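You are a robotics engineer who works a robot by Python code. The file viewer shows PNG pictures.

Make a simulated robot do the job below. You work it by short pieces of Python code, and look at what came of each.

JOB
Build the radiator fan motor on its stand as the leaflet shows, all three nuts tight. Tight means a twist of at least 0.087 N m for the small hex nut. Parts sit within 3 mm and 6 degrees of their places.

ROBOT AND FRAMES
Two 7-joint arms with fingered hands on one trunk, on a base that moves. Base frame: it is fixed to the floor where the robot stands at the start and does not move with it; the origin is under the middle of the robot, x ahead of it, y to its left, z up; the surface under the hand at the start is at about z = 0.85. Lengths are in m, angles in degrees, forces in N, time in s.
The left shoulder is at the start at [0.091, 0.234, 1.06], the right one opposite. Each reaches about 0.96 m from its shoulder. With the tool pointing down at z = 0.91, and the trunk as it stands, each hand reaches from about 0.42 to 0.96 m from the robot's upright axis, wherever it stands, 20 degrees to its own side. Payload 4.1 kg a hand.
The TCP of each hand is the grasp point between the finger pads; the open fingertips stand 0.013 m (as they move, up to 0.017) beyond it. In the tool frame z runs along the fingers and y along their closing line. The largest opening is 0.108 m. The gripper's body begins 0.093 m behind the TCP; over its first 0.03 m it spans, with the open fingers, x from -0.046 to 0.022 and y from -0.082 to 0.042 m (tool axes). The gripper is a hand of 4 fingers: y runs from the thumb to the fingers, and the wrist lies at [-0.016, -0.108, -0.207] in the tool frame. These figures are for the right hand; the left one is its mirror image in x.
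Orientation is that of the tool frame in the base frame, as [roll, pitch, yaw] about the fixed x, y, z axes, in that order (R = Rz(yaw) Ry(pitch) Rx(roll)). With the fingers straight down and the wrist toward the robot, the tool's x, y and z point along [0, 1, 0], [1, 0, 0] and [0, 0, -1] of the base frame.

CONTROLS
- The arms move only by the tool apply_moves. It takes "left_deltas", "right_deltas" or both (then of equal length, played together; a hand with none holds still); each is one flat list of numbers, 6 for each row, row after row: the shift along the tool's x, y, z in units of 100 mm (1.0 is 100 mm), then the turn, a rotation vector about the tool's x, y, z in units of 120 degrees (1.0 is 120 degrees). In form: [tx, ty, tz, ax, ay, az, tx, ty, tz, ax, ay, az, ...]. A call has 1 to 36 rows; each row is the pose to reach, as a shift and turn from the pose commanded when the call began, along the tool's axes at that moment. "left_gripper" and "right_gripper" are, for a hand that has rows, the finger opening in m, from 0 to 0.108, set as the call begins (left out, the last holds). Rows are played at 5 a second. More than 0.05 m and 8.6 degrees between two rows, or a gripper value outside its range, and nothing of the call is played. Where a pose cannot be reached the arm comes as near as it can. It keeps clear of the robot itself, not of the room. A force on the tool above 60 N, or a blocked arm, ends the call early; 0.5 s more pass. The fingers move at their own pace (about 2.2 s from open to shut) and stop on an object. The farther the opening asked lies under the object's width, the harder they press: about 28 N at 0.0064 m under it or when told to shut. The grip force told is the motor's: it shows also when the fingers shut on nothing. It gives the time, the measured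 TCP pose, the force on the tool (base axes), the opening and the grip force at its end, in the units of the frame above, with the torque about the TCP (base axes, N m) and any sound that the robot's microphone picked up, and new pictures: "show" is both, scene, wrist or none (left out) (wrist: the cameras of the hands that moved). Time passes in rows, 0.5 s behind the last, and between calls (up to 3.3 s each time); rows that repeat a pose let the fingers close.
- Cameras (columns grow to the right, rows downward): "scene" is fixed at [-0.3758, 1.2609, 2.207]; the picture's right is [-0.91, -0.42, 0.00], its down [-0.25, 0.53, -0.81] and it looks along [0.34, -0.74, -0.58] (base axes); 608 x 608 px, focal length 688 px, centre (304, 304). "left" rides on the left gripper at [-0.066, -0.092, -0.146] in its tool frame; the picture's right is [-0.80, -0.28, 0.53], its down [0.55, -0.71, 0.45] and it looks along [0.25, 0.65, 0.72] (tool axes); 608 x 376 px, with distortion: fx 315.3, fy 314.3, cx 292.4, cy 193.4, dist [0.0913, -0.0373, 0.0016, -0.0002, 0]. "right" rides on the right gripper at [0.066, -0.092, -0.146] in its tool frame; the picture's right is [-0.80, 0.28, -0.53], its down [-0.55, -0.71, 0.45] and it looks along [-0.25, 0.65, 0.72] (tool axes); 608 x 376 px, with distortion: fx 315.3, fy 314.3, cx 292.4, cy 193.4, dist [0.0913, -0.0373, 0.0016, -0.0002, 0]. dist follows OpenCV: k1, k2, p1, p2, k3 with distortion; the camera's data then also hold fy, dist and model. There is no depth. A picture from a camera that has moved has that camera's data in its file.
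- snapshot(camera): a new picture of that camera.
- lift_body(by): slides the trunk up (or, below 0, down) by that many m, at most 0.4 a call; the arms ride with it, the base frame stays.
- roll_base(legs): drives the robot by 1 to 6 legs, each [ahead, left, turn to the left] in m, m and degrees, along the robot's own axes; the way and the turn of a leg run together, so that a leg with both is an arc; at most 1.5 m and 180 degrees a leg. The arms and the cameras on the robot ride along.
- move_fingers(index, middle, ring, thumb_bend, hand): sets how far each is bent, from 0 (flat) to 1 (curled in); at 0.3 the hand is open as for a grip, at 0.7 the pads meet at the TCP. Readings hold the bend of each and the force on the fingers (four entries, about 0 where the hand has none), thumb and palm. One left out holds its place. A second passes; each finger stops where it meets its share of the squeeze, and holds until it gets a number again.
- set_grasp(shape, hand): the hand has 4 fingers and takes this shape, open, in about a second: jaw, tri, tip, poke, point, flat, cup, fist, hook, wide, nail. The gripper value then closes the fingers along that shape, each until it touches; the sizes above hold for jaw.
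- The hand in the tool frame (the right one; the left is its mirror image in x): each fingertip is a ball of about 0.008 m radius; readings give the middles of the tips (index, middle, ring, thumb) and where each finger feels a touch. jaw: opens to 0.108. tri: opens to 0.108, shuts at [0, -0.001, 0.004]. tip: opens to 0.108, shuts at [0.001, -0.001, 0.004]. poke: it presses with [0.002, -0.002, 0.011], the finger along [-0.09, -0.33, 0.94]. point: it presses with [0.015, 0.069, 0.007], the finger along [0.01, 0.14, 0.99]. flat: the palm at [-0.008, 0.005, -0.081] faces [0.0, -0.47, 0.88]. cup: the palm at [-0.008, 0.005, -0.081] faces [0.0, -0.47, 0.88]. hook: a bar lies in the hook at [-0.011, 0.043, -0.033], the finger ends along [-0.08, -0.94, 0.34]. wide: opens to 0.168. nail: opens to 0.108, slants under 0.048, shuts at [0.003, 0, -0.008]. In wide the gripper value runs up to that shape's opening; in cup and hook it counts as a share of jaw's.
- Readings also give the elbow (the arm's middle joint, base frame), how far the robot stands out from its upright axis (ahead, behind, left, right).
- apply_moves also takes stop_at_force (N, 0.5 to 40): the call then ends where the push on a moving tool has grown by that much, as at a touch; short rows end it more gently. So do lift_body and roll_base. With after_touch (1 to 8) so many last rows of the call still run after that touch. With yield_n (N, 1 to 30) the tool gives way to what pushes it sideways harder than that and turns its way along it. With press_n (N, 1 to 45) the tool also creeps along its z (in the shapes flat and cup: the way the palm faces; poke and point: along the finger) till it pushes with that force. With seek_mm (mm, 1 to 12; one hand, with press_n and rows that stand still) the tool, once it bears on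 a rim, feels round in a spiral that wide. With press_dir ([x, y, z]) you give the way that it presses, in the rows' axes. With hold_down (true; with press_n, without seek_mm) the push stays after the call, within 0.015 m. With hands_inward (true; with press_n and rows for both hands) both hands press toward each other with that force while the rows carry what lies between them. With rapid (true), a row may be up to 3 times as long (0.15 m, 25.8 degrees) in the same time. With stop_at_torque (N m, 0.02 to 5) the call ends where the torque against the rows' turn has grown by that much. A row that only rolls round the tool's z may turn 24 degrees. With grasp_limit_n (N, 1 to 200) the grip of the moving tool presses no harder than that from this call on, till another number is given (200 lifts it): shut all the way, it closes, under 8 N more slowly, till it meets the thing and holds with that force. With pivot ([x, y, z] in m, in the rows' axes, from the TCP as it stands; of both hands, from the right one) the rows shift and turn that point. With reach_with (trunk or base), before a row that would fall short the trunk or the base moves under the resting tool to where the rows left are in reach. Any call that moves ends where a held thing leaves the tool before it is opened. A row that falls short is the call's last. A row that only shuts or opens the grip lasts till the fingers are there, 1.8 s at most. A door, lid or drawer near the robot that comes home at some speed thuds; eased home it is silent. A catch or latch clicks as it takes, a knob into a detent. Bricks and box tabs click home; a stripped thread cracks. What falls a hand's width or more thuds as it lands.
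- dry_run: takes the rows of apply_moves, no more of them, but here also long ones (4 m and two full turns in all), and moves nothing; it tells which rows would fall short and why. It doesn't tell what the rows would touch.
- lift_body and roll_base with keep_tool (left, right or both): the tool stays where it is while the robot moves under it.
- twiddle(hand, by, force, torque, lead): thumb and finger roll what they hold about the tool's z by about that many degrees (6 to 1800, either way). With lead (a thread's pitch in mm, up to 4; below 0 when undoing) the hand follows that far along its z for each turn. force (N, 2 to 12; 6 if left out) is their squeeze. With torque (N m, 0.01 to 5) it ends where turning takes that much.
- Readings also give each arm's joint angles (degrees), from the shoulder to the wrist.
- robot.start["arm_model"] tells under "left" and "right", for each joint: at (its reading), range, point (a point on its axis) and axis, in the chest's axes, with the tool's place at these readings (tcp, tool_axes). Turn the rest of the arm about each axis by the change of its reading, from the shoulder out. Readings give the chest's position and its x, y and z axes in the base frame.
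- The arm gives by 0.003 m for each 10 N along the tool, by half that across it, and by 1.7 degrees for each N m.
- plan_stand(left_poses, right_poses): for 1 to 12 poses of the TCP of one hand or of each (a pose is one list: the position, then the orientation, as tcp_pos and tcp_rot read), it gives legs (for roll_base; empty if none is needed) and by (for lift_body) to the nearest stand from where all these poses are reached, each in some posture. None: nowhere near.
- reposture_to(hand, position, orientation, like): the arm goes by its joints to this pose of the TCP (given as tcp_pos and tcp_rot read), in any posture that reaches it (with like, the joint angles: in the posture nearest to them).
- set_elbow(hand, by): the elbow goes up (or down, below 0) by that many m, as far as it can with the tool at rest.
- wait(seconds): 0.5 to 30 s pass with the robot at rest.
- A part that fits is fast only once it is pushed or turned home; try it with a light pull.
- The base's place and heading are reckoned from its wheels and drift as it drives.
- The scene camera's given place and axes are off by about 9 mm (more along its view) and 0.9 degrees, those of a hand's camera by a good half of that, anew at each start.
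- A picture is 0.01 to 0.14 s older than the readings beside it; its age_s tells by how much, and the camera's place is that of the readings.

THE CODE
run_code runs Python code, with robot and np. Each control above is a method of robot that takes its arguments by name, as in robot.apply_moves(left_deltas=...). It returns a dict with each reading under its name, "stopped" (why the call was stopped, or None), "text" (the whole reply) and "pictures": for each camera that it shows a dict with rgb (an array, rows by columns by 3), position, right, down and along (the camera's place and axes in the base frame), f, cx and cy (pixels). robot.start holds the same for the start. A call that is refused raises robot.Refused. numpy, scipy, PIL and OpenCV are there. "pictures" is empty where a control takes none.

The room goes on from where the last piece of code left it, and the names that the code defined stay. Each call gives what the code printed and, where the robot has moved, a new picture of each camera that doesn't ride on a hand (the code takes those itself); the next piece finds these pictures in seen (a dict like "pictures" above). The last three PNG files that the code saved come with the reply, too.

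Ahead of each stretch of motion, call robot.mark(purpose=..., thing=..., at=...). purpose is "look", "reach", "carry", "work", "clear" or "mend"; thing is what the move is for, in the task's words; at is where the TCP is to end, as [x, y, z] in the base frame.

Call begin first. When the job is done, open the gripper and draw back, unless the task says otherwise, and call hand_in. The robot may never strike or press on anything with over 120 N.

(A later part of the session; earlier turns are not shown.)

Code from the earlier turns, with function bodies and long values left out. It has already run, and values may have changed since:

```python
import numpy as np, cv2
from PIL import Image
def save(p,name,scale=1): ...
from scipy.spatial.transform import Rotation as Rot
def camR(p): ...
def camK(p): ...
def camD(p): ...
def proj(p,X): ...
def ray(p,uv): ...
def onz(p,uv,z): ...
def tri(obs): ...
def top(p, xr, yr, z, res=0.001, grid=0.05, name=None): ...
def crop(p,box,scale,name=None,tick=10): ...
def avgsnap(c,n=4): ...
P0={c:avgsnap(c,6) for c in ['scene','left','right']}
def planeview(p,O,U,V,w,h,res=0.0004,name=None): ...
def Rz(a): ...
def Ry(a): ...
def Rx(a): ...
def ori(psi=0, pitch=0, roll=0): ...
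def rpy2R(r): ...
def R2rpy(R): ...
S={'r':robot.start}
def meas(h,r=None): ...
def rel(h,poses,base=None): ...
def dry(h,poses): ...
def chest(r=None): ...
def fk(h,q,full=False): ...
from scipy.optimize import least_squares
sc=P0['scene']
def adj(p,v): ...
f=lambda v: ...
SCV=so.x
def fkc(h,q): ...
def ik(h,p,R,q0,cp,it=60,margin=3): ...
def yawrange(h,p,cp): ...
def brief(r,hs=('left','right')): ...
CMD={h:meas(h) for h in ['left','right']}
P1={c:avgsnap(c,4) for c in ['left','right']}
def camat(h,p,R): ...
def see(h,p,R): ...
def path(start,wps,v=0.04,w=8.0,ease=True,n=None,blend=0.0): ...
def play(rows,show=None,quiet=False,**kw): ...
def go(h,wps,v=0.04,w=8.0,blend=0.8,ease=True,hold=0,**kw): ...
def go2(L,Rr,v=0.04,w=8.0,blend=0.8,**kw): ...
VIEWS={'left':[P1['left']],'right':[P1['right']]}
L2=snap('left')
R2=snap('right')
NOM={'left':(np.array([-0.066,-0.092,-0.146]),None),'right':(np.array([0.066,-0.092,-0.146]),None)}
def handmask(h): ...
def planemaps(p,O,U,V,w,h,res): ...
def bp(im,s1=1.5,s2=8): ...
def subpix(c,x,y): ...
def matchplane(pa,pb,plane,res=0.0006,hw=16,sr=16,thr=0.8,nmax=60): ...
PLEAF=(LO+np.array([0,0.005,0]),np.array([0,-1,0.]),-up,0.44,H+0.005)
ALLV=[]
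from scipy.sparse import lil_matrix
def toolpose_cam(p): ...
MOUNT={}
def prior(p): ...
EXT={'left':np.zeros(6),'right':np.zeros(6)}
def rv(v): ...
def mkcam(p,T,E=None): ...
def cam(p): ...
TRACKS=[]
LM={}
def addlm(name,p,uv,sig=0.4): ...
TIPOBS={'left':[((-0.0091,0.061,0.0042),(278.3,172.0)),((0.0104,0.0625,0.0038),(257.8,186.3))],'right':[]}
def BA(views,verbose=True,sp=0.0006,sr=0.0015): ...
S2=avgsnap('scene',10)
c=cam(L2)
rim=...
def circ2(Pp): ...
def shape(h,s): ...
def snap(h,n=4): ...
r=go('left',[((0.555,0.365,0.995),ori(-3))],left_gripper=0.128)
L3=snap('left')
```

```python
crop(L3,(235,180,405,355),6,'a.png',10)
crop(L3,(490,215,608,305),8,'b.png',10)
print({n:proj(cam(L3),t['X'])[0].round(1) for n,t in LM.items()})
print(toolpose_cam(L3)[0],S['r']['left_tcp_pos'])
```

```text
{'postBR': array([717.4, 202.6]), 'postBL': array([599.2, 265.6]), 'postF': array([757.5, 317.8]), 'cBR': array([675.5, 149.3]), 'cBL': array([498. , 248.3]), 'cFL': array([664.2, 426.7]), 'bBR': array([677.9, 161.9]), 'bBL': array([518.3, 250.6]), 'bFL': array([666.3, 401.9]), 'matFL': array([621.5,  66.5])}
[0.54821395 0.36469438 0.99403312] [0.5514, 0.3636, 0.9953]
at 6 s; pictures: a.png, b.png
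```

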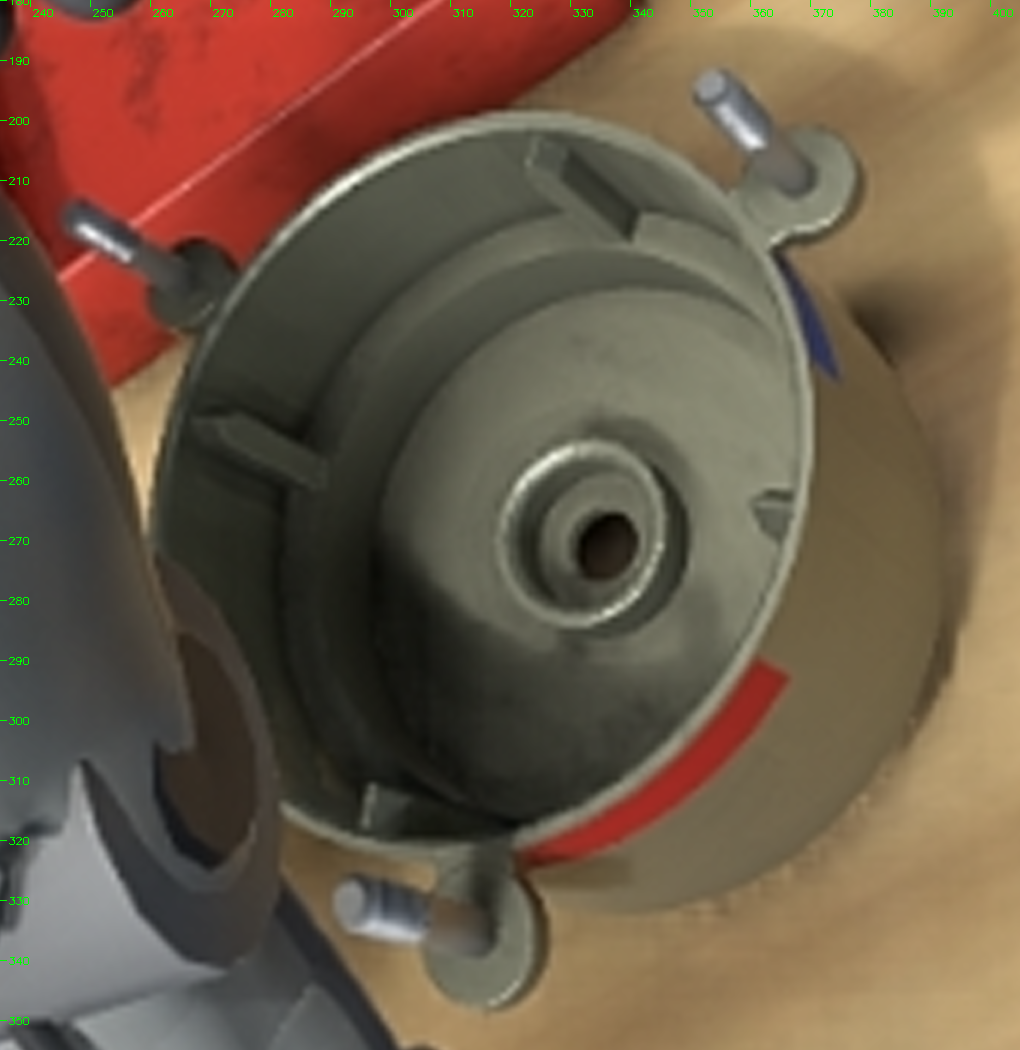

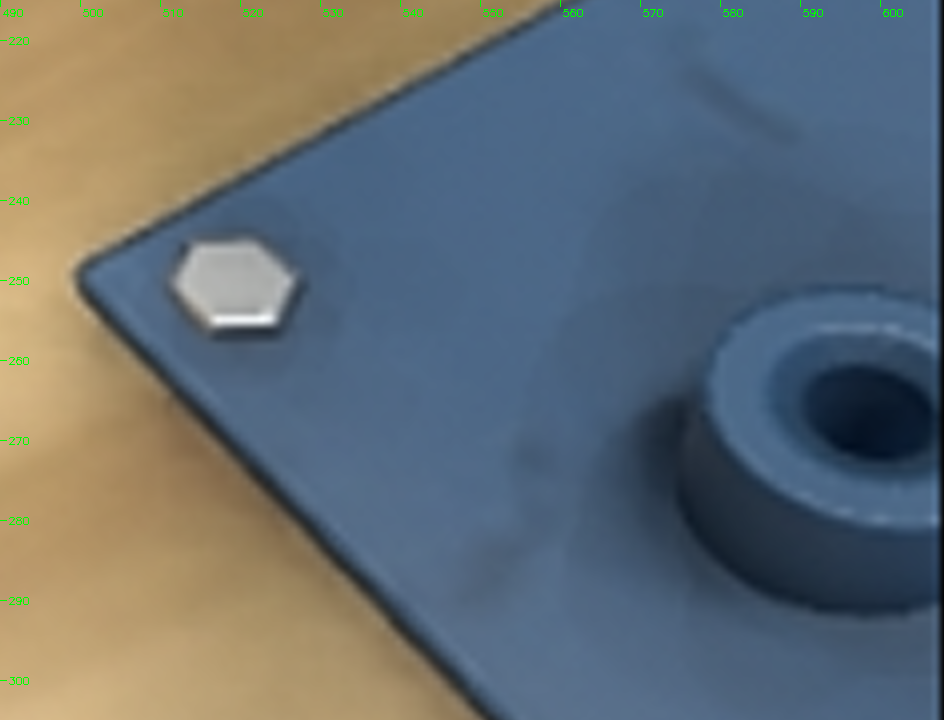

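```python
from scipy.ndimage import map_coordinates, gaussian_filter
def circpts(c,r,angs,R=None):
    a=np.radians(angs); L=np.c_[r*np.cos(a),r*np.sin(a),0*a]
    return np.array(c)+(L if R is None else L@R.T)
def edgefind(p,uv,nrm,w=2.5,pol=0,minstr=3,chan=None):
    im=p['rgb'].astype(float); ts=np.arange(-w-0.5,w+0.51,0.25)
    tan=np.c_[-nrm[:,1],nrm[:,0]]
    prof=0
    for o in (-0.7,0,0.7):
        XY=uv[:,None,:]+ts[None,:,None]*nrm[:,None,:]+o*tan[:,None,:]
        prof=prof+np.stack([map_coordinates(im[...,k],[XY[...,1],XY[...,0]],order=3,mode='nearest') for k in range(3)],-1)/3
    g=(prof[:,4:]-prof[:,:-4]); t2=ts[2:-2]
    if chan is not None: s=g@np.array(chan,float)
    elif pol==0: s=np.linalg.norm(g,axis=2)/1.7
    else: s=pol*g.mean(2)
    k=s.argmax(1); ok=(k>0)&(k<len(t2)-1); kk=np.clip(k,1,len(t2)-2); i=np.arange(len(uv))
    den=s[i,kk-1]-2*s[i,kk]+s[i,kk+1]; d=np.where(den<0,0.5*(s[i,kk-1]-s[i,kk+1])/np.minimum(den,-1e-9),0)
    t=t2[kk]+d*0.25; ok&=(s[i,kk]>minstr)&(uv[:,0]>3)&(uv[:,0]<im.shape[1]-4)&(uv[:,1]>3)&(uv[:,1]<im.shape[0]-4)
    return uv+t[:,None]*nrm,ok
def circuv(p,c,r,angs,R=None):
    uv=proj(p,circpts(c,r,angs,R)); t=proj(p,circpts(c,r,np.array(angs)+0.5,R))-uv; t/=np.linalg.norm(t,axis=1,keepdims=True)
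    n=np.c_[-t[:,1],t[:,0]]; o=proj(p,circpts(c,r*1.02,angs,R))-uv; n*=np.sign((n*o).sum(1))[:,None]
    return uv,n
def fitcirc(obs,c,r,free='xyzr',w=2.5,it=3,pol=0,chan=None,verbose=True,minstr=3):
    """obs: list of (cam, angles)"""
    x=np.r_[c,r].astype(float); fi=['xyzr'.index(k) for k in free]
    for k in range(it):
        E=[]
        for p,angs in obs:
            angs=np.array(angs,float); uv,n=circuv(p,x[:3],x[3],angs); e,ok=edgefind(p,uv,n,w if k==0 else max(1.25,w/2),pol,minstr,chan)
            E.append((p,angs[ok],e[ok],n[ok]))
        def res(v):
            y=x.copy(); y[fi]=v
            return np.concatenate([((proj(p,circpts(y[:3],y[3],a))-e)*n).sum(1) for p,a,e,n in E if len(a)])
        s=least_squares(res,x[fi],loss='soft_l1',f_scale=0.3,x_scale=0.001); x[fi]=s.x
    if verbose: print('circle',x.round(4),'n',[len(e[1]) for e in E],'med',np.median(np.abs(s.fun)).round(2))
    return x
def draw(p,box,scale,circles=(),pts=(),lines=(),name=None,tick=10):
    im=crop(p,box,scale,None,tick); f=lambda uv:((uv-np.array(box[:2]))*scale*16).round().astype(np.int32)
    for c in circles:
        uv=proj(p,circpts(c[:3],c[3],np.arange(0,360,5),c[4] if len(c)>4 else None))
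        for q in f(uv): cv2.circle(im,tuple(int(v) for v in q),16,(0,255,255),-1,cv2.LINE_AA,4)
    for X in pts:
        q=f(proj(p,X))[0]//16; cv2.drawMarker(im,(int(q[0]),int(q[1])),(255,0,255),cv2.MARKER_CROSS,12,1)
    for Ln in lines:
        cv2.polylines(im,[f(proj(p,Ln))],False,(0,255,0),1,cv2.LINE_AA,4)
    if name: Image.fromarray(im).save(name)
    return im
ALLV.append(L3)
addlm('bBL',L3,(519.3,249.8)); addlm('cBL',L3,(499.7,248.8),); addlm('postBL',L3,(597.5,265.7))
addlm('h0s0',L2,(324,201.7)); addlm('h0s0',L3,(353.3,194.6))
addlm('h0l0',L2,(335.5,212.5)); addlm('h0l0',L3,(368,209.8))
addlm('h0l2',L2,(293.5,296)); addlm('h0l2',L3,(314.5,336))
addlm('h0s1',L2,(251,213)); addlm('h0s1',L3,(247.6,215.2))
PTAB=(np.array([0.83,0.34,0.851]),np.array([0,-1,0.]),np.array([-1,0,0.]),0.26,0.45)
PBP=(np.array([0.81,0.29,0.866]),np.array([0,-1,0.]),np.array([-1,0,0.]),0.14,0.14)
def automatch(pa,pb,plane,**kw):
    mm=matchplane(cam(pa),cam(pb),plane,**kw)
    for X,a,b in mm: TRACKS.append(dict(X=X,obs=[(pa,a),(pb,b)],sig=0.4,name=None))
    return len(mm)
print(automatch(L2,L3,PBP,nmax=12,hw=14,sr=10),automatch(L2,P1['left'],PBP,nmax=12,hw=14,sr=10),automatch(L3,P1['left'],PBP,nmax=12,hw=14,sr=10))
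BA(ALLV)
for n,t in LM.items(): print(n,t['X'].round(4),[np.round(proj(cam(p),t['X'])[0]-uv,1).tolist() for p,uv in t['obs']])
c2,c3=cam(L2),cam(L3)
x=fitcirc([(c2,np.r_[-70:15:4]),(c3,np.r_[-70:15:4]),(c2,np.r_[45:65:4]),(c3,np.r_[45:65:4]),(c3,np.r_[128:145:4]),(c2,np.r_[170:265:4]),(c3,np.r_[170:265:4])],(0.585,0.381,0.918),0.0512,pol=-1)
draw(c3,(235,180,405,355),6,[x],name='a.png'); draw(c2,(240,185,370,315),8,[x],name='b.png');
```

```text
12 3 1
rms 0.21246924028369116
left rot [ 0.33 -0.03 -0.13] pos [ 2.4 -1.5  3.1] +- [0.23 0.21 0.19] [1.4 1.9 1.6]
right rot [ 0.24  0.24 -0.36] pos [ 2.9 -0.9  0.9] +- [0.2  0.18 0.17] [1.2 1.5 1.4]
0 left 49 [0.02 0.01 0.  ] [ 0.2  0.  -0. ] read [-0.2 -0.7 -0.2] cam [-0.2  0.7  0.3]
1 left 65 [ 0.    0.04 -0.03] [-0.5 -0.1 -0.2] read [ 0.1 -0.2  1. ] cam [ 0.8  0.4 -0.5]
2 left 59 [-0.02 -0.02  0.06] [ 0.4  0.3 -0.1] read [ 0.3 -0.4  0.1] cam [-1.2 -0.2  0.2]
3 right 39 [ 0.03  0.01 -0.07] [-0.1 -0.5  0.2] read [ 0.1  1.3 -0.9] cam [ 0.2 -0.4  0.6]
4 right 21 [ 0.   -0.01  0.  ] [0.1 0.  0.1] read [-0.3  0.7  0.1] cam [ 0.1 -0.8 -0.3]
5 right 71 [-0.01  0.01  0.01] [-0.  -0.1 -0.1] read [-0.1  1.3 -0.4] cam [ 0.2 -1.   0.5]
6 left 20 [ 0.01 -0.01 -0.02] [-0.  -0.   0.3] read [ 1.6 -0.5  0.3] cam [-1.6  0.6 -1. ]
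postBR [0.493  0.1676 0.8854] [[0.1, 0.2], [0.3, -0.1]]
postBL [0.4938 0.2327 0.8853] [[-0.7, -0.0], [0.2, 0.2], [0.3, 0.1]]
postF [0.4421 0.2004 0.8854] [[-0.0, -0.2], [-0.3, 0.1]]
cBR [0.5356 0.1381 0.8581] [[0.0, 0.0], [0.0, -0.0]]
cBL [0.5358 0.2608 0.8578] [[0.4, -0.2], [-0.6, 0.0], [-0.3, -0.1]]
cFL [0.4205 0.2616 0.857 ] [[-0.0, -0.1], [-0.2, 0.0]]
bBR [0.5271 0.1467 0.862 ] [[0.0, 0.1], [0.1, -0.0]]
bBL [0.5273 0.2525 0.8621] [[0.3, -0.3], [0.4, -0.2], [-0.1, 0.4]]
bFL [0.4293 0.2535 0.8619] [[0.0, 0.0], [0.0, -0.0]]
matFL [0.6119 0.0983 0.8515] [[0.3, 0.2], [-0.5, -0.2], [0.1, 0.0]]
h0s0 [0.5928 0.3219 0.9432] [[0.1, 0.3], [-0.1, -0.2]]
h0l0 [0.5895 0.321  0.9193] [[0.0, 0.1], [-0.0, -0.0]]
h0l2 [0.528  0.4013 0.9213] [[-0.3, 0.2], [0.2, -0.1]]
h0s1 [0.624  0.402  0.9612] [[0.1, 0.0], [-0.1, -0.0]]
circle [0.5872 0.3822 0.9147 0.0521] n [22, 20, 0, 3, 5, 24, 24] med 0.2
at 6 s; pictures: a.png, b.png
```

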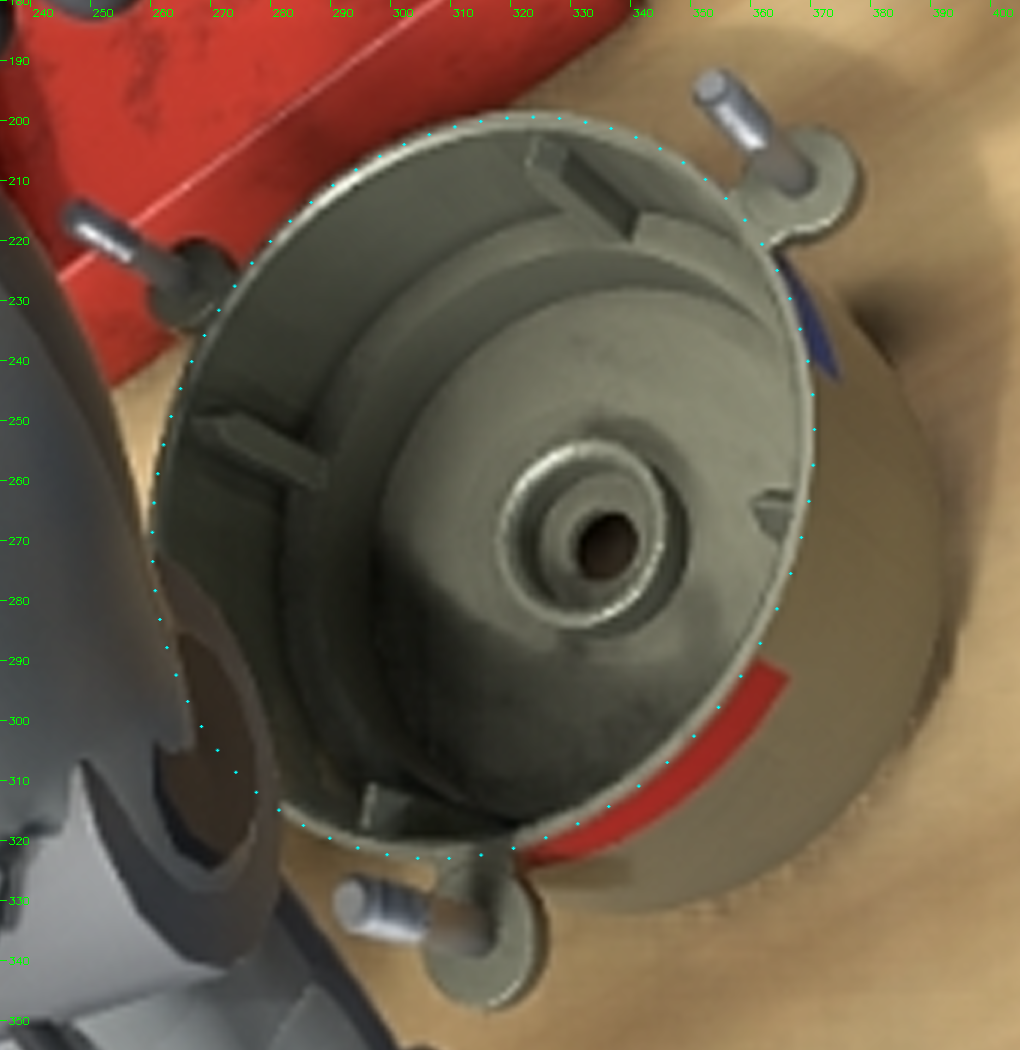

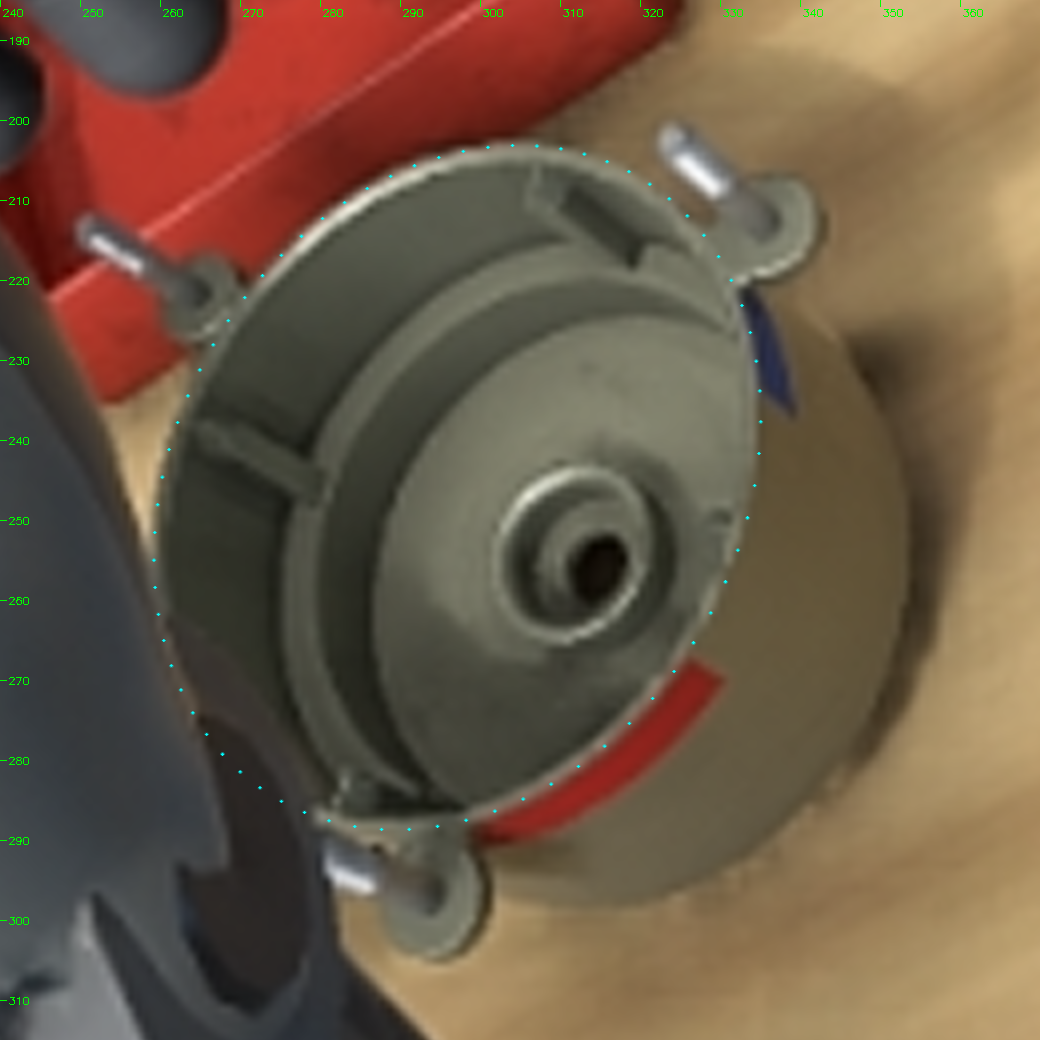

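```python
spairs=[(LM['postBR']['X'],(171.7,405.9)),(LM['postBL']['X'],(157.8,421.9)),(LM['cBL']['X'],(139.8,431.8)),(LM['bBL']['X'],(143.7,429.2)),(LM['bBR']['X'],(166.1,403.9)),(LM['postF']['X'],(181.0,419.5)),(LM['matFL']['X'],(150.3,386.7)),
 (onz(cam(R2),(28,111),0.852)[0],(221.8,411)),(onz(cam(P1['right']),(208,248),0.852)[0],(218.5,311))]
f=lambda v: np.r_[np.concatenate([(proj(adj(sc,v),X)[0]-uv)/0.4 for X,uv in spairs]),v[3:]/0.009,v[:3]/0.016]
so=least_squares(f,SCV); SCV=so.x; print(np.degrees(SCV[:3]),SCV[3:],(f(SCV)*0.4).round(1))
cs=adj(S2,SCV)
for a,b,c_ in [((324,201.7),(353.3,194.6),(102.7,417.5)),((251,213),(247.6,215.2),(63.6,435.8)),(None,(293.6,330),(102.4,447.8)),((335.5,212.5),(368,209.8),(104.3,424.6)),((264.5,222),(266,227.5),(65.8,443.3)),((293.5,296),(314.5,336),(104.2,455))]:
    X,e=tri(([(c2,a)] if a else [])+[(c3,b),(cs,c_)]); print(X.round(4),e)
draw(cs,(55,405,125,480),12,[x],name='a.png');
```

```text
[ 0.24688582  0.21200586 -1.66899292] [ 0.00721943 -0.00195631 -0.00508499] [-0.2  0.   0.1  0.  -0.  -0.1  0.4  0.2 -0.1 -0.3  0.2 -0.1  0.1  0.3
 -0.8 -0.1  0.4 -0.1  0.3 -0.1 -0.2  0.1  0.1 -0.7]
[0.5916 0.3216 0.9448] [array([0. , 0.3]), array([ 0.1, -0.3]), array([-0. , -0.1])]
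[0.6405 0.4115 0.9443] [array([ 0. , -0.5]), array([-0.4, -0. ]), array([0.2, 0.2])]
[0.5307 0.4044 0.9432] [array([-0.1, -0.1]), array([ 0.1, -0. ])]
[0.591  0.3212 0.9181] [array([-0.2, -0.4]), array([-0.7, -0.6]), array([0.4, 0.2])]
[0.6396 0.4115 0.917 ] [array([-0.3, -0.7]), array([-0.6, -0.6]), array([0.6, 0.5])]
[0.5305 0.4036 0.9165] [array([-0.3,  0. ]), array([-0.5, -1.1]), array([0.4, 0.1])]
at 6 s; pictures: a.png
```

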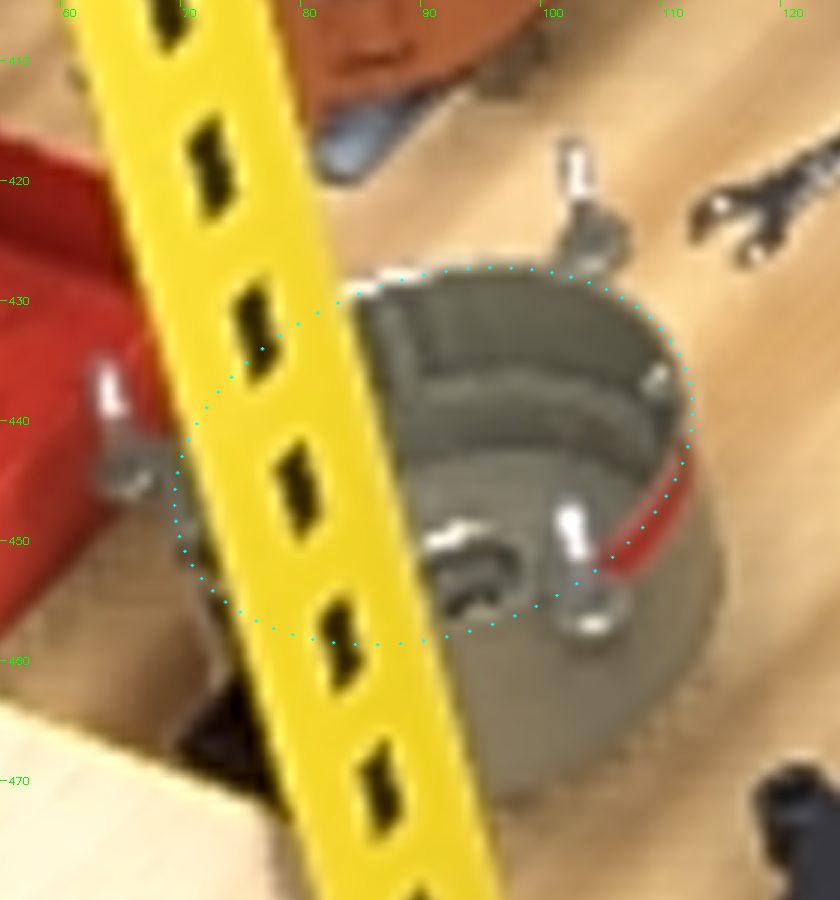

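```python
def rebase(h,p):
    T=p.get('Tfit') or prior(p); print('rebase',h,((T[0]-CMD[h][0])*1000).round(1),Rot.from_matrix(T[1]@CMD[h][1].T).as_rotvec(degrees=True).round(2)); CMD[h]=(T[0].copy(),T[1].copy())
def hold(h,n=1,**kw): return play({h:[CMD[h]]*n},**kw)
def touchinfo(r,h): print(' tips',r[h+'_fingertips'],'ff',r[h+'_finger forces'],'bend',r[h+'_bend'])
st=np.array([[0.5916,0.3216,0.944],[0.6405,0.4115,0.944],[0.5307,0.4044,0.944]]); print(circ2(st))
HC0=np.array([0.5867,0.3821])
rebase('left',L3)
Rg=ori(-5); pg=np.r_[HC0,0.893]-0.016*Rg[:,0]
robot.mark(purpose='reach',thing='motor housing',at=pg.tolist())
r=go('left',[(pg+[0,0,0.075],Rg),(pg,Rg)],v=0.022,blend=0.6)
touchinfo(r,'left')
L4=snap('left'); save(L4,'l.png',2)
```

```text
(array([0.58726459, 0.38220747]), np.float64(0.06076233378856862), np.float64(4.048414977091081e-16))
rebase left [-5.2 -0.9  0. ] [0.05 0.11 0.1 ]
t=8.8 stopped=None
 left p=[0.5882, 0.365, 0.8945] rpy=[-179.9, 0.0, 84.7] psi=-5.3 F=[-0.2, 0.1, -0.1] T=[0.01, 0.01, 0.04] open=0.1285 gf=0.0 elbow=[0.167, 0.5262, 1.0388] q=[38.8, 83.7, -30.3, 115.5, 69.2, -66.2, 38.4]
  left joints allow a turn about the tool's z of: [190.0, -140.0]
  meas-cmd left [ 2.9 -1.2  1.5] [ 0.01  0.1  -0.3 ]
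 tips [[-0.009, 0.0707, -0.0021], [0.0099, 0.0712, -0.0023], [0.0271, 0.0717, -0.0055], [0.0087, -0.0713, -0.0042]] ff [0.1, 0.0, 0.1, 0.1, 0.0, 0.0] bend [0.26, 0.25, 0.24, 0.02]
at 9 s; pictures: scene, l.png
```

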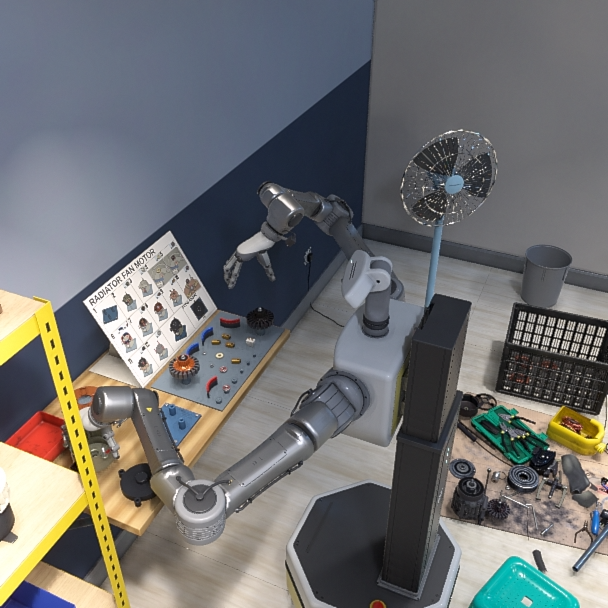

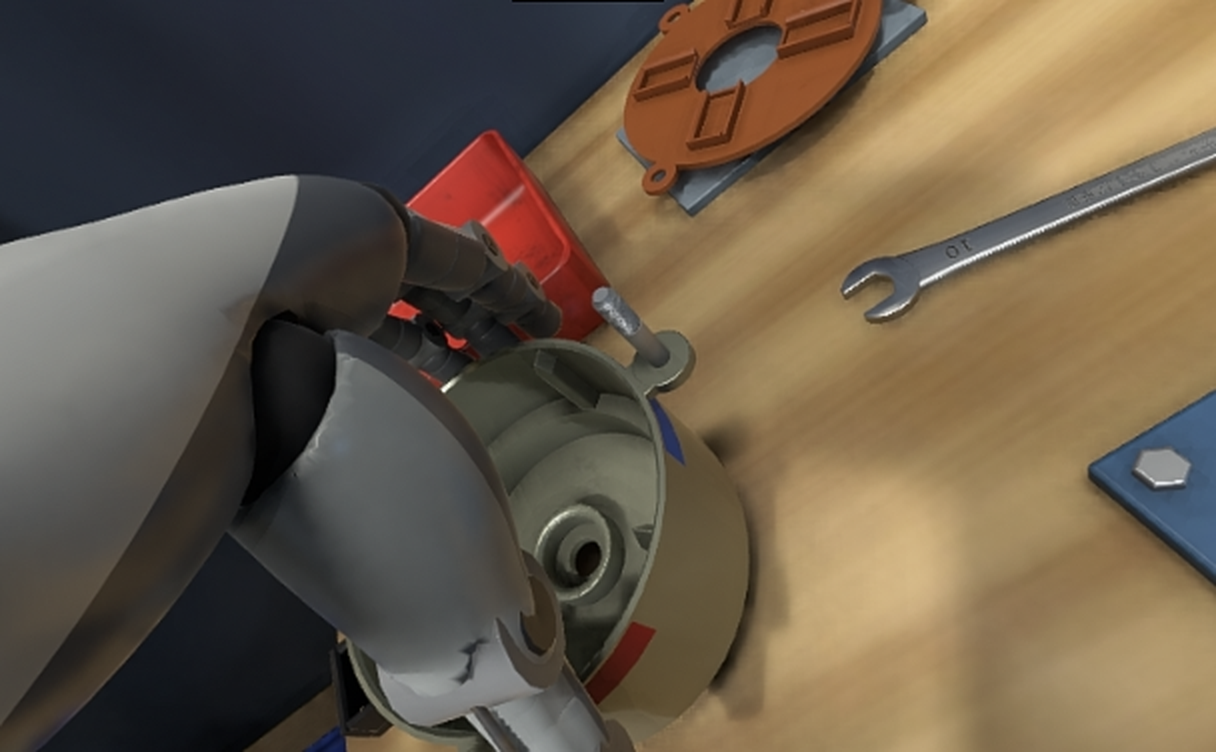

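```python
crop(L4,(280,130,370,240),8,'a.png',10)
crop(L4,(530,200,608,270),8,'b.png',10)
draw(cam(L4),(160,130,400,376),4,[x],pts=[s for s in st]+[LM['bBL']['X']],name='c.png')
print(toolpose_cam(L4)[0],S['r']['left_tcp_pos'],CMD['left'][0])
for p in [L2,L3,L4]: print(fk('left',p['reading']['left_joint angles'])[0],p['reading']['chest position'],p['reading']['chest axes'][0])
```

```text
[0.58745158 0.36628963 0.8926146 ] [0.5882, 0.365, 0.8945] [0.58530551 0.36616088 0.893     ]
[0.47920379 0.32124161 1.07190481] [-0.0381, -0.0711, 1.042] [1.0, -0.0008, -0.0032]
[0.54577936 0.36451979 0.99796496] [-0.0377, -0.0708, 1.042] [1.0, -0.0008, -0.0035]
[0.58369058 0.36518221 0.89655289] [-0.0376, -0.0708, 1.042] [1.0, -0.0008, -0.0036]
at 9 s; pictures: a.png, b.png, c.png
```

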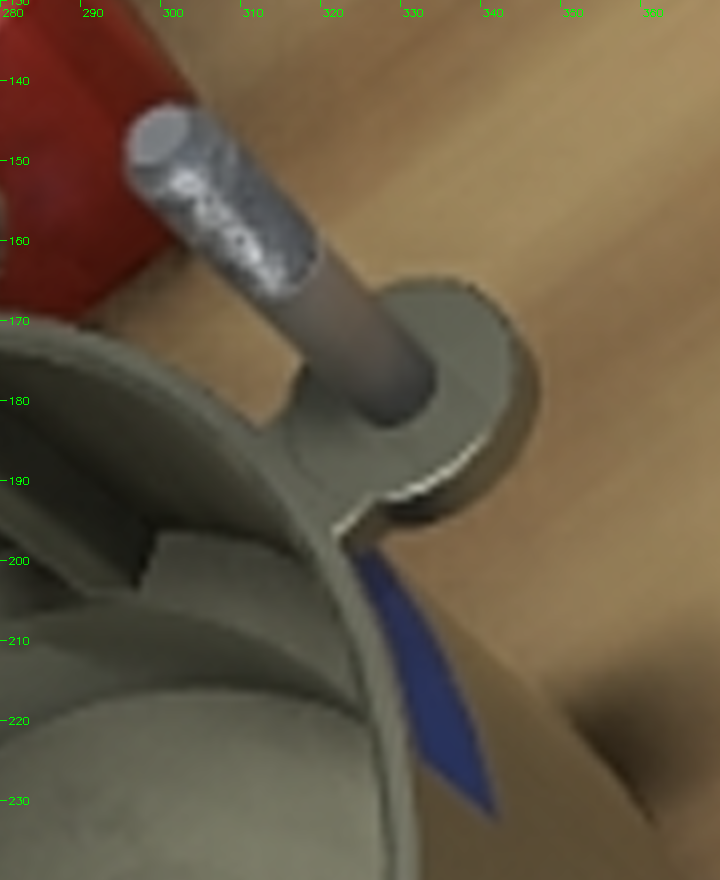

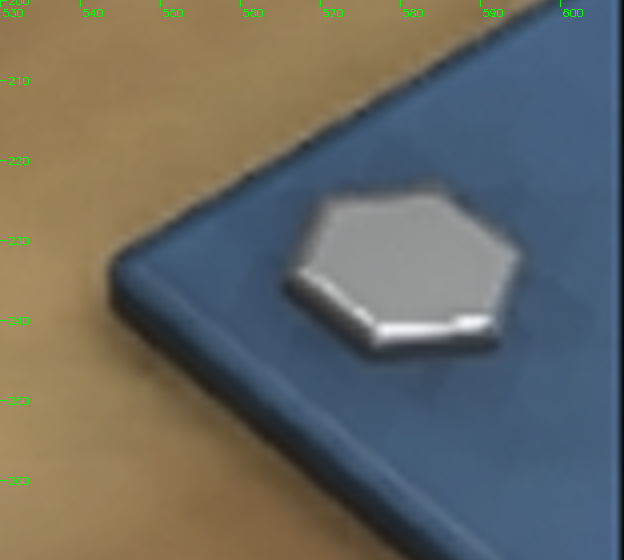

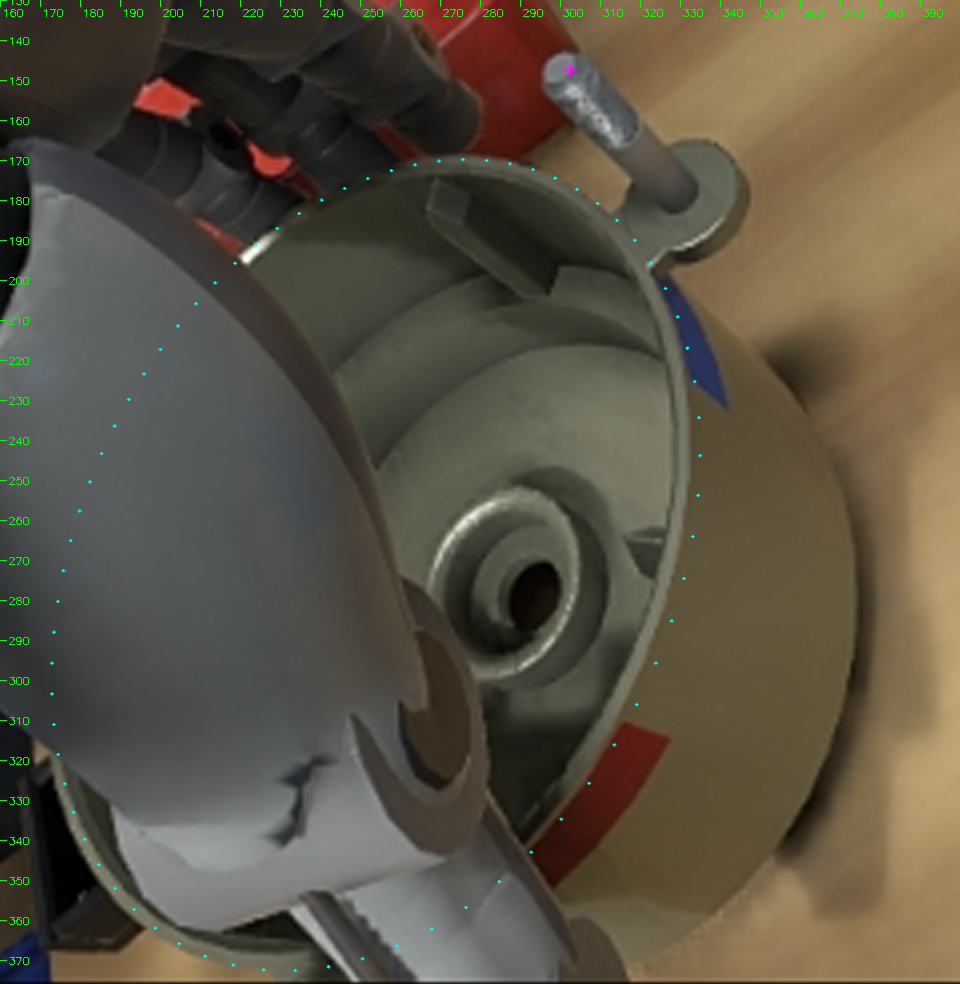

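```python
ALLV.append(L4)
addlm('h0s0',L4,(300.0,146.8)); addlm('h0l0',L4,(329,177.5)); addlm('bBL',L4,(579.8,232.3)); addlm('cBL',L4,(544.0,233.0))
print(automatch(L4,L3,PBP,nmax=12,hw=14,sr=10))
BA(ALLV)
c4=cam(L4)
x=fitcirc([(cam(L2),np.r_[-70:15:4]),(cam(L3),np.r_[-70:15:4]),(cam(L3),np.r_[128:145:4]),(cam(L2),np.r_[170:265:4]),(cam(L3),np.r_[170:265:4]),(c4,np.r_[205:265:3]),(c4,np.r_[-70:-40:3])],(0.5862,0.3815,0.917),0.0515,pol=-1,w=3)
print(LM['h0s0']['X'],LM['h0l0']['X'])
robot.mark(purpose='reach',thing='motor housing',at=pg.tolist())
r=hold('left',1,left_gripper=0.088); touchinfo(r,'left')
L5=snap('left'); draw(c4,(160,130,400,376),4,[x],name='a.png'); q=dict(c4); q['rgb']=L5['rgb']; draw(q,(160,130,400,376),4,[x],name='b.png');
```

```text
11
rms 0.33281585926679
left rot [ 0.21  0.08 -0.16] pos [ 2.1 -1.8  3.5] +- [0.17 0.16 0.17] [1.3 1.8 1.6]
right rot [ 0.23  0.21 -0.33] pos [ 3.  -0.7  1.2] +- [0.19 0.17 0.17] [1.2 1.5 1.4]
0 left 49 [0.02 0.01 0.  ] [0.3 0.  0.1] read [-0.3 -0.7 -0.4] cam [-0.3  0.7  0.1]
1 left 65 [-0.01  0.04 -0.03] [-0.5 -0.2 -0.2] read [ 0.1 -0.2  1. ] cam [ 0.8  0.5 -0.5]
2 left 59 [-0.02 -0.02  0.06] [ 0.5  0.4 -0.2] read [ 0.2 -0.5  0.2] cam [-1.2 -0.2  0.2]
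3 right 39 [ 0.03 -0.   -0.08] [-0.  -0.4  0.1] read [-0.   1.2 -0.9] cam [ 0.1 -0.5  0.6]
4 right 21 [ 0.01 -0.01 -0.  ] [0.1 0.  0.1] read [-0.3  0.8  0.1] cam [ 0.1 -0.8 -0.3]
5 right 71 [-0.01  0.01  0.02] [-0.1 -0.2 -0.1] read [-0.1  1.3 -0.4] cam [ 0.2 -1.   0.6]
6 left 31 [ 0.02 -0.03 -0.04] [0.3 0.2 0.3] read [ 1.3 -0.8  0.3] cam [-1.9  0.3 -1. ]
7 left 15 [-0.    0.01  0.02] [-0.3 -0.2  0.1] read [ 0.7 -0.4  0.9] cam [-0.   0.9 -1. ]
circle [0.5865 0.382  0.9167 0.0518] n [22, 22, 5, 24, 24, 19, 10] med 0.2
[0.59235841 0.32203831 0.94420527] [0.59077437 0.32166336 0.91795265]
t=10.3 stopped=None
 left p=[0.5883, 0.3647, 0.8939] rpy=[179.7, 0.1, 84.9] psi=-5.1 F=[-0.4, -1.2, 1.1] T=[-0.04, -0.13, 0.02] open=0.0985 gf=27.7 elbow=[0.1684, 0.529, 1.0416] q=[38.8, 83.7, -30.3, 115.6, 69.0, -66.1, 38.5]
  left_mean force: [-0.7, -0.27, 0.96]
  left_touch: [[-0.0083, 0.0467, -0.0214], [0.0094, 0.0532, 0.0038], [0.028, 0.0539, 0.0], [0.0063, -0.0476, -0.0224]]
  right_mean force: [0.01, -0.29, 0.0]
  left joints allow a turn about the tool's z of: [190.0, -140.0]
  meas-cmd left [ 3.  -1.5  0.9] [-0.13 -0.29 -0.1 ]
 tips [[-0.009, 0.0538, 0.0048], [0.0104, 0.0588, 0.0039], [0.0275, 0.059, 0.0002], [0.0071, -0.0548, 0.0031]] ff [21.1, 8.9, 5.0, 0.1, 33.2, 0.1] bend [0.35, 0.32, 0.32, 0.35]
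at 10 s; pictures: scene, a.png, b.png
```

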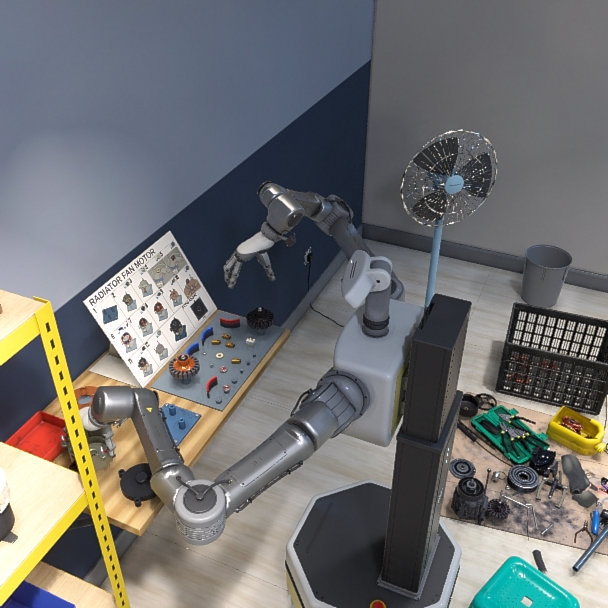

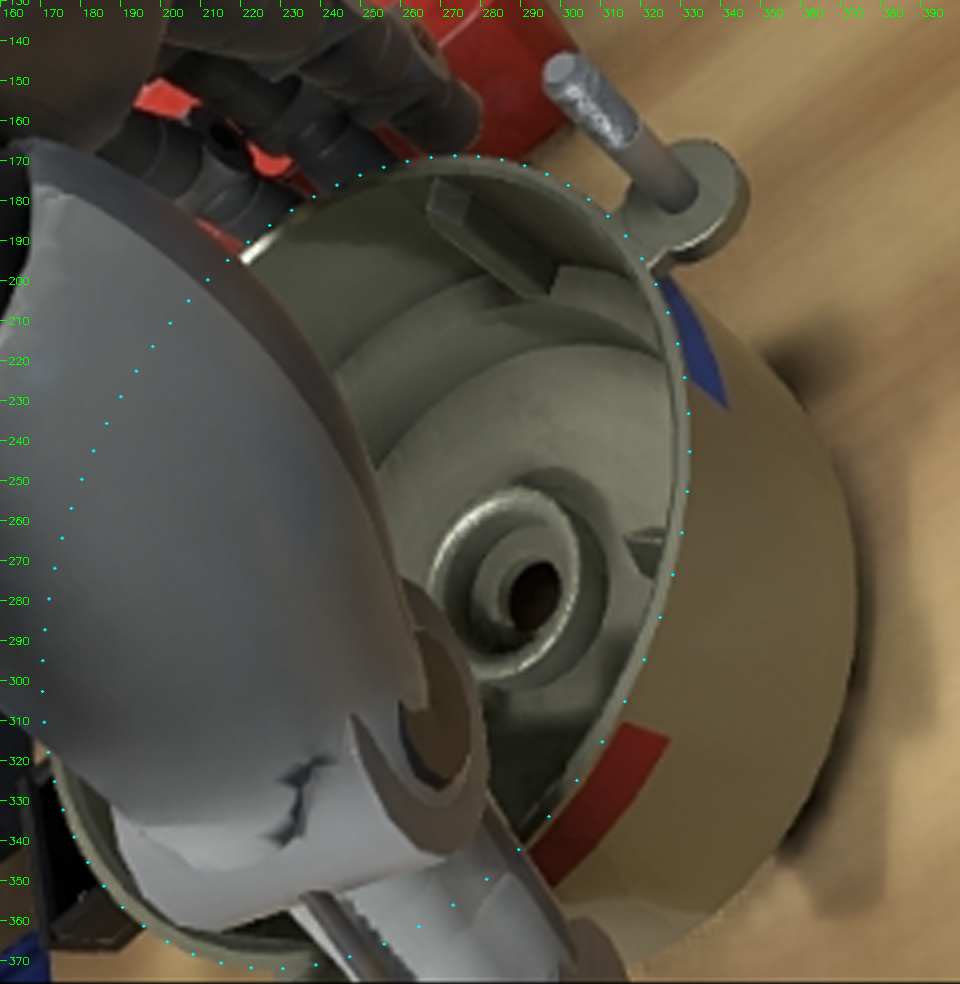

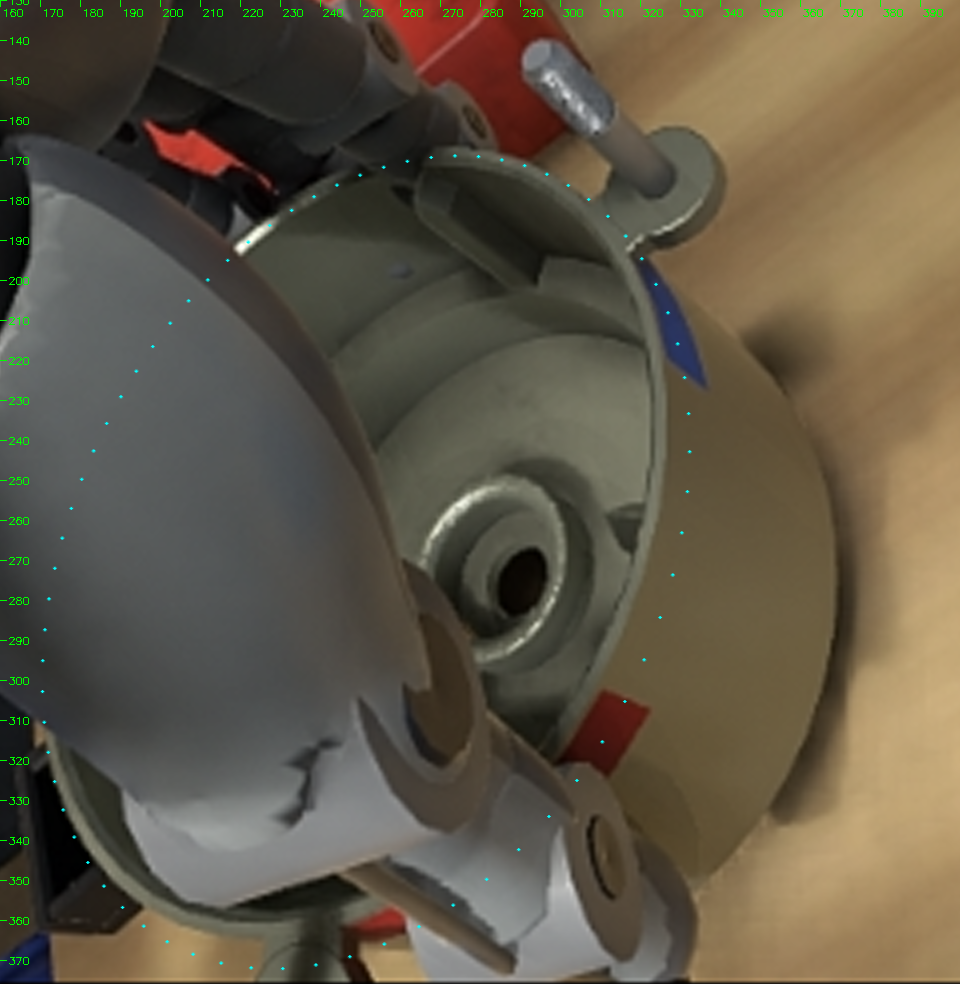

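```python
HC=x[:3].copy(); c2,c3,c4=cam(L2),cam(L3),cam(L4)
def zr_from_pts(obs,cxy,z0,r0):
    def res(v):
        return np.concatenate([np.linalg.norm(onz(c,uv,v[0])[:,:2]-cxy,axis=1)-v[1] for c,uv in obs])*1000
    s=least_squares(res,[z0,r0],x_scale=0.001); print('z-zrim %.4f r %.4f'%(s.x[0]-HC[2],s.x[1]),np.abs(s.fun).max().round(2)); return s.x
led=zr_from_pts([(c3,[(335,221.7),(320,224),(305,233),(293,249),(350,225)]),(c4,[(280,209),(262,216),(245,228),(300,207)])],HC[:2],0.89,0.043)
flo=zr_from_pts([(c3,[(340,228),(322,232),(308,243),(299,262),(358,232)]),(c4,[(305,216),(285,221),(265,234),(254,247),(322,219)])],HC[:2],0.87,0.043)
pk=zr_from_pts([(c3,[(332,253),(318,270),(330,284.5),(346,267)]),(c4,[(288,251),(267,275),(282,299.5),(305,274)])],HC[:2],0.875,0.013)
bot=zr_from_pts([(c3,[(392,280),(385,305),(365,325),(340,332)]),(c4,[(374,285),(370,315),(357,342),(371,252)]),(c2,[(353.5,255),(349,275),(335,291),(315,298.5)])],HC[:2],0.862,0.0518)
ho=zr_from_pts([(c3,[(337,265),(331,271),(335,276.5),(341.5,270)]),(c4,[(295,270),(287.5,280),(292,287.7),(300,278)])],HC[:2],0.862,0.005)
cir=[np.r_[HC[:2],v] for v in [led,flo,pk,bot,ho]]
draw(c4,(160,130,400,376),4,cir+[x],name='a.png');draw(c3,(235,180,405,355),6,cir+[x],name='b.png');
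```

```text
z-zrim -0.0295 r 0.0418 1.54
z-zrim -0.0478 r 0.0427 1.69
z-zrim -0.0403 r 0.0144 0.69
z-zrim -0.0542 r 0.0514 0.89
z-zrim -0.0500 r 0.0053 1.02
at 10 s; pictures: a.png, b.png
```

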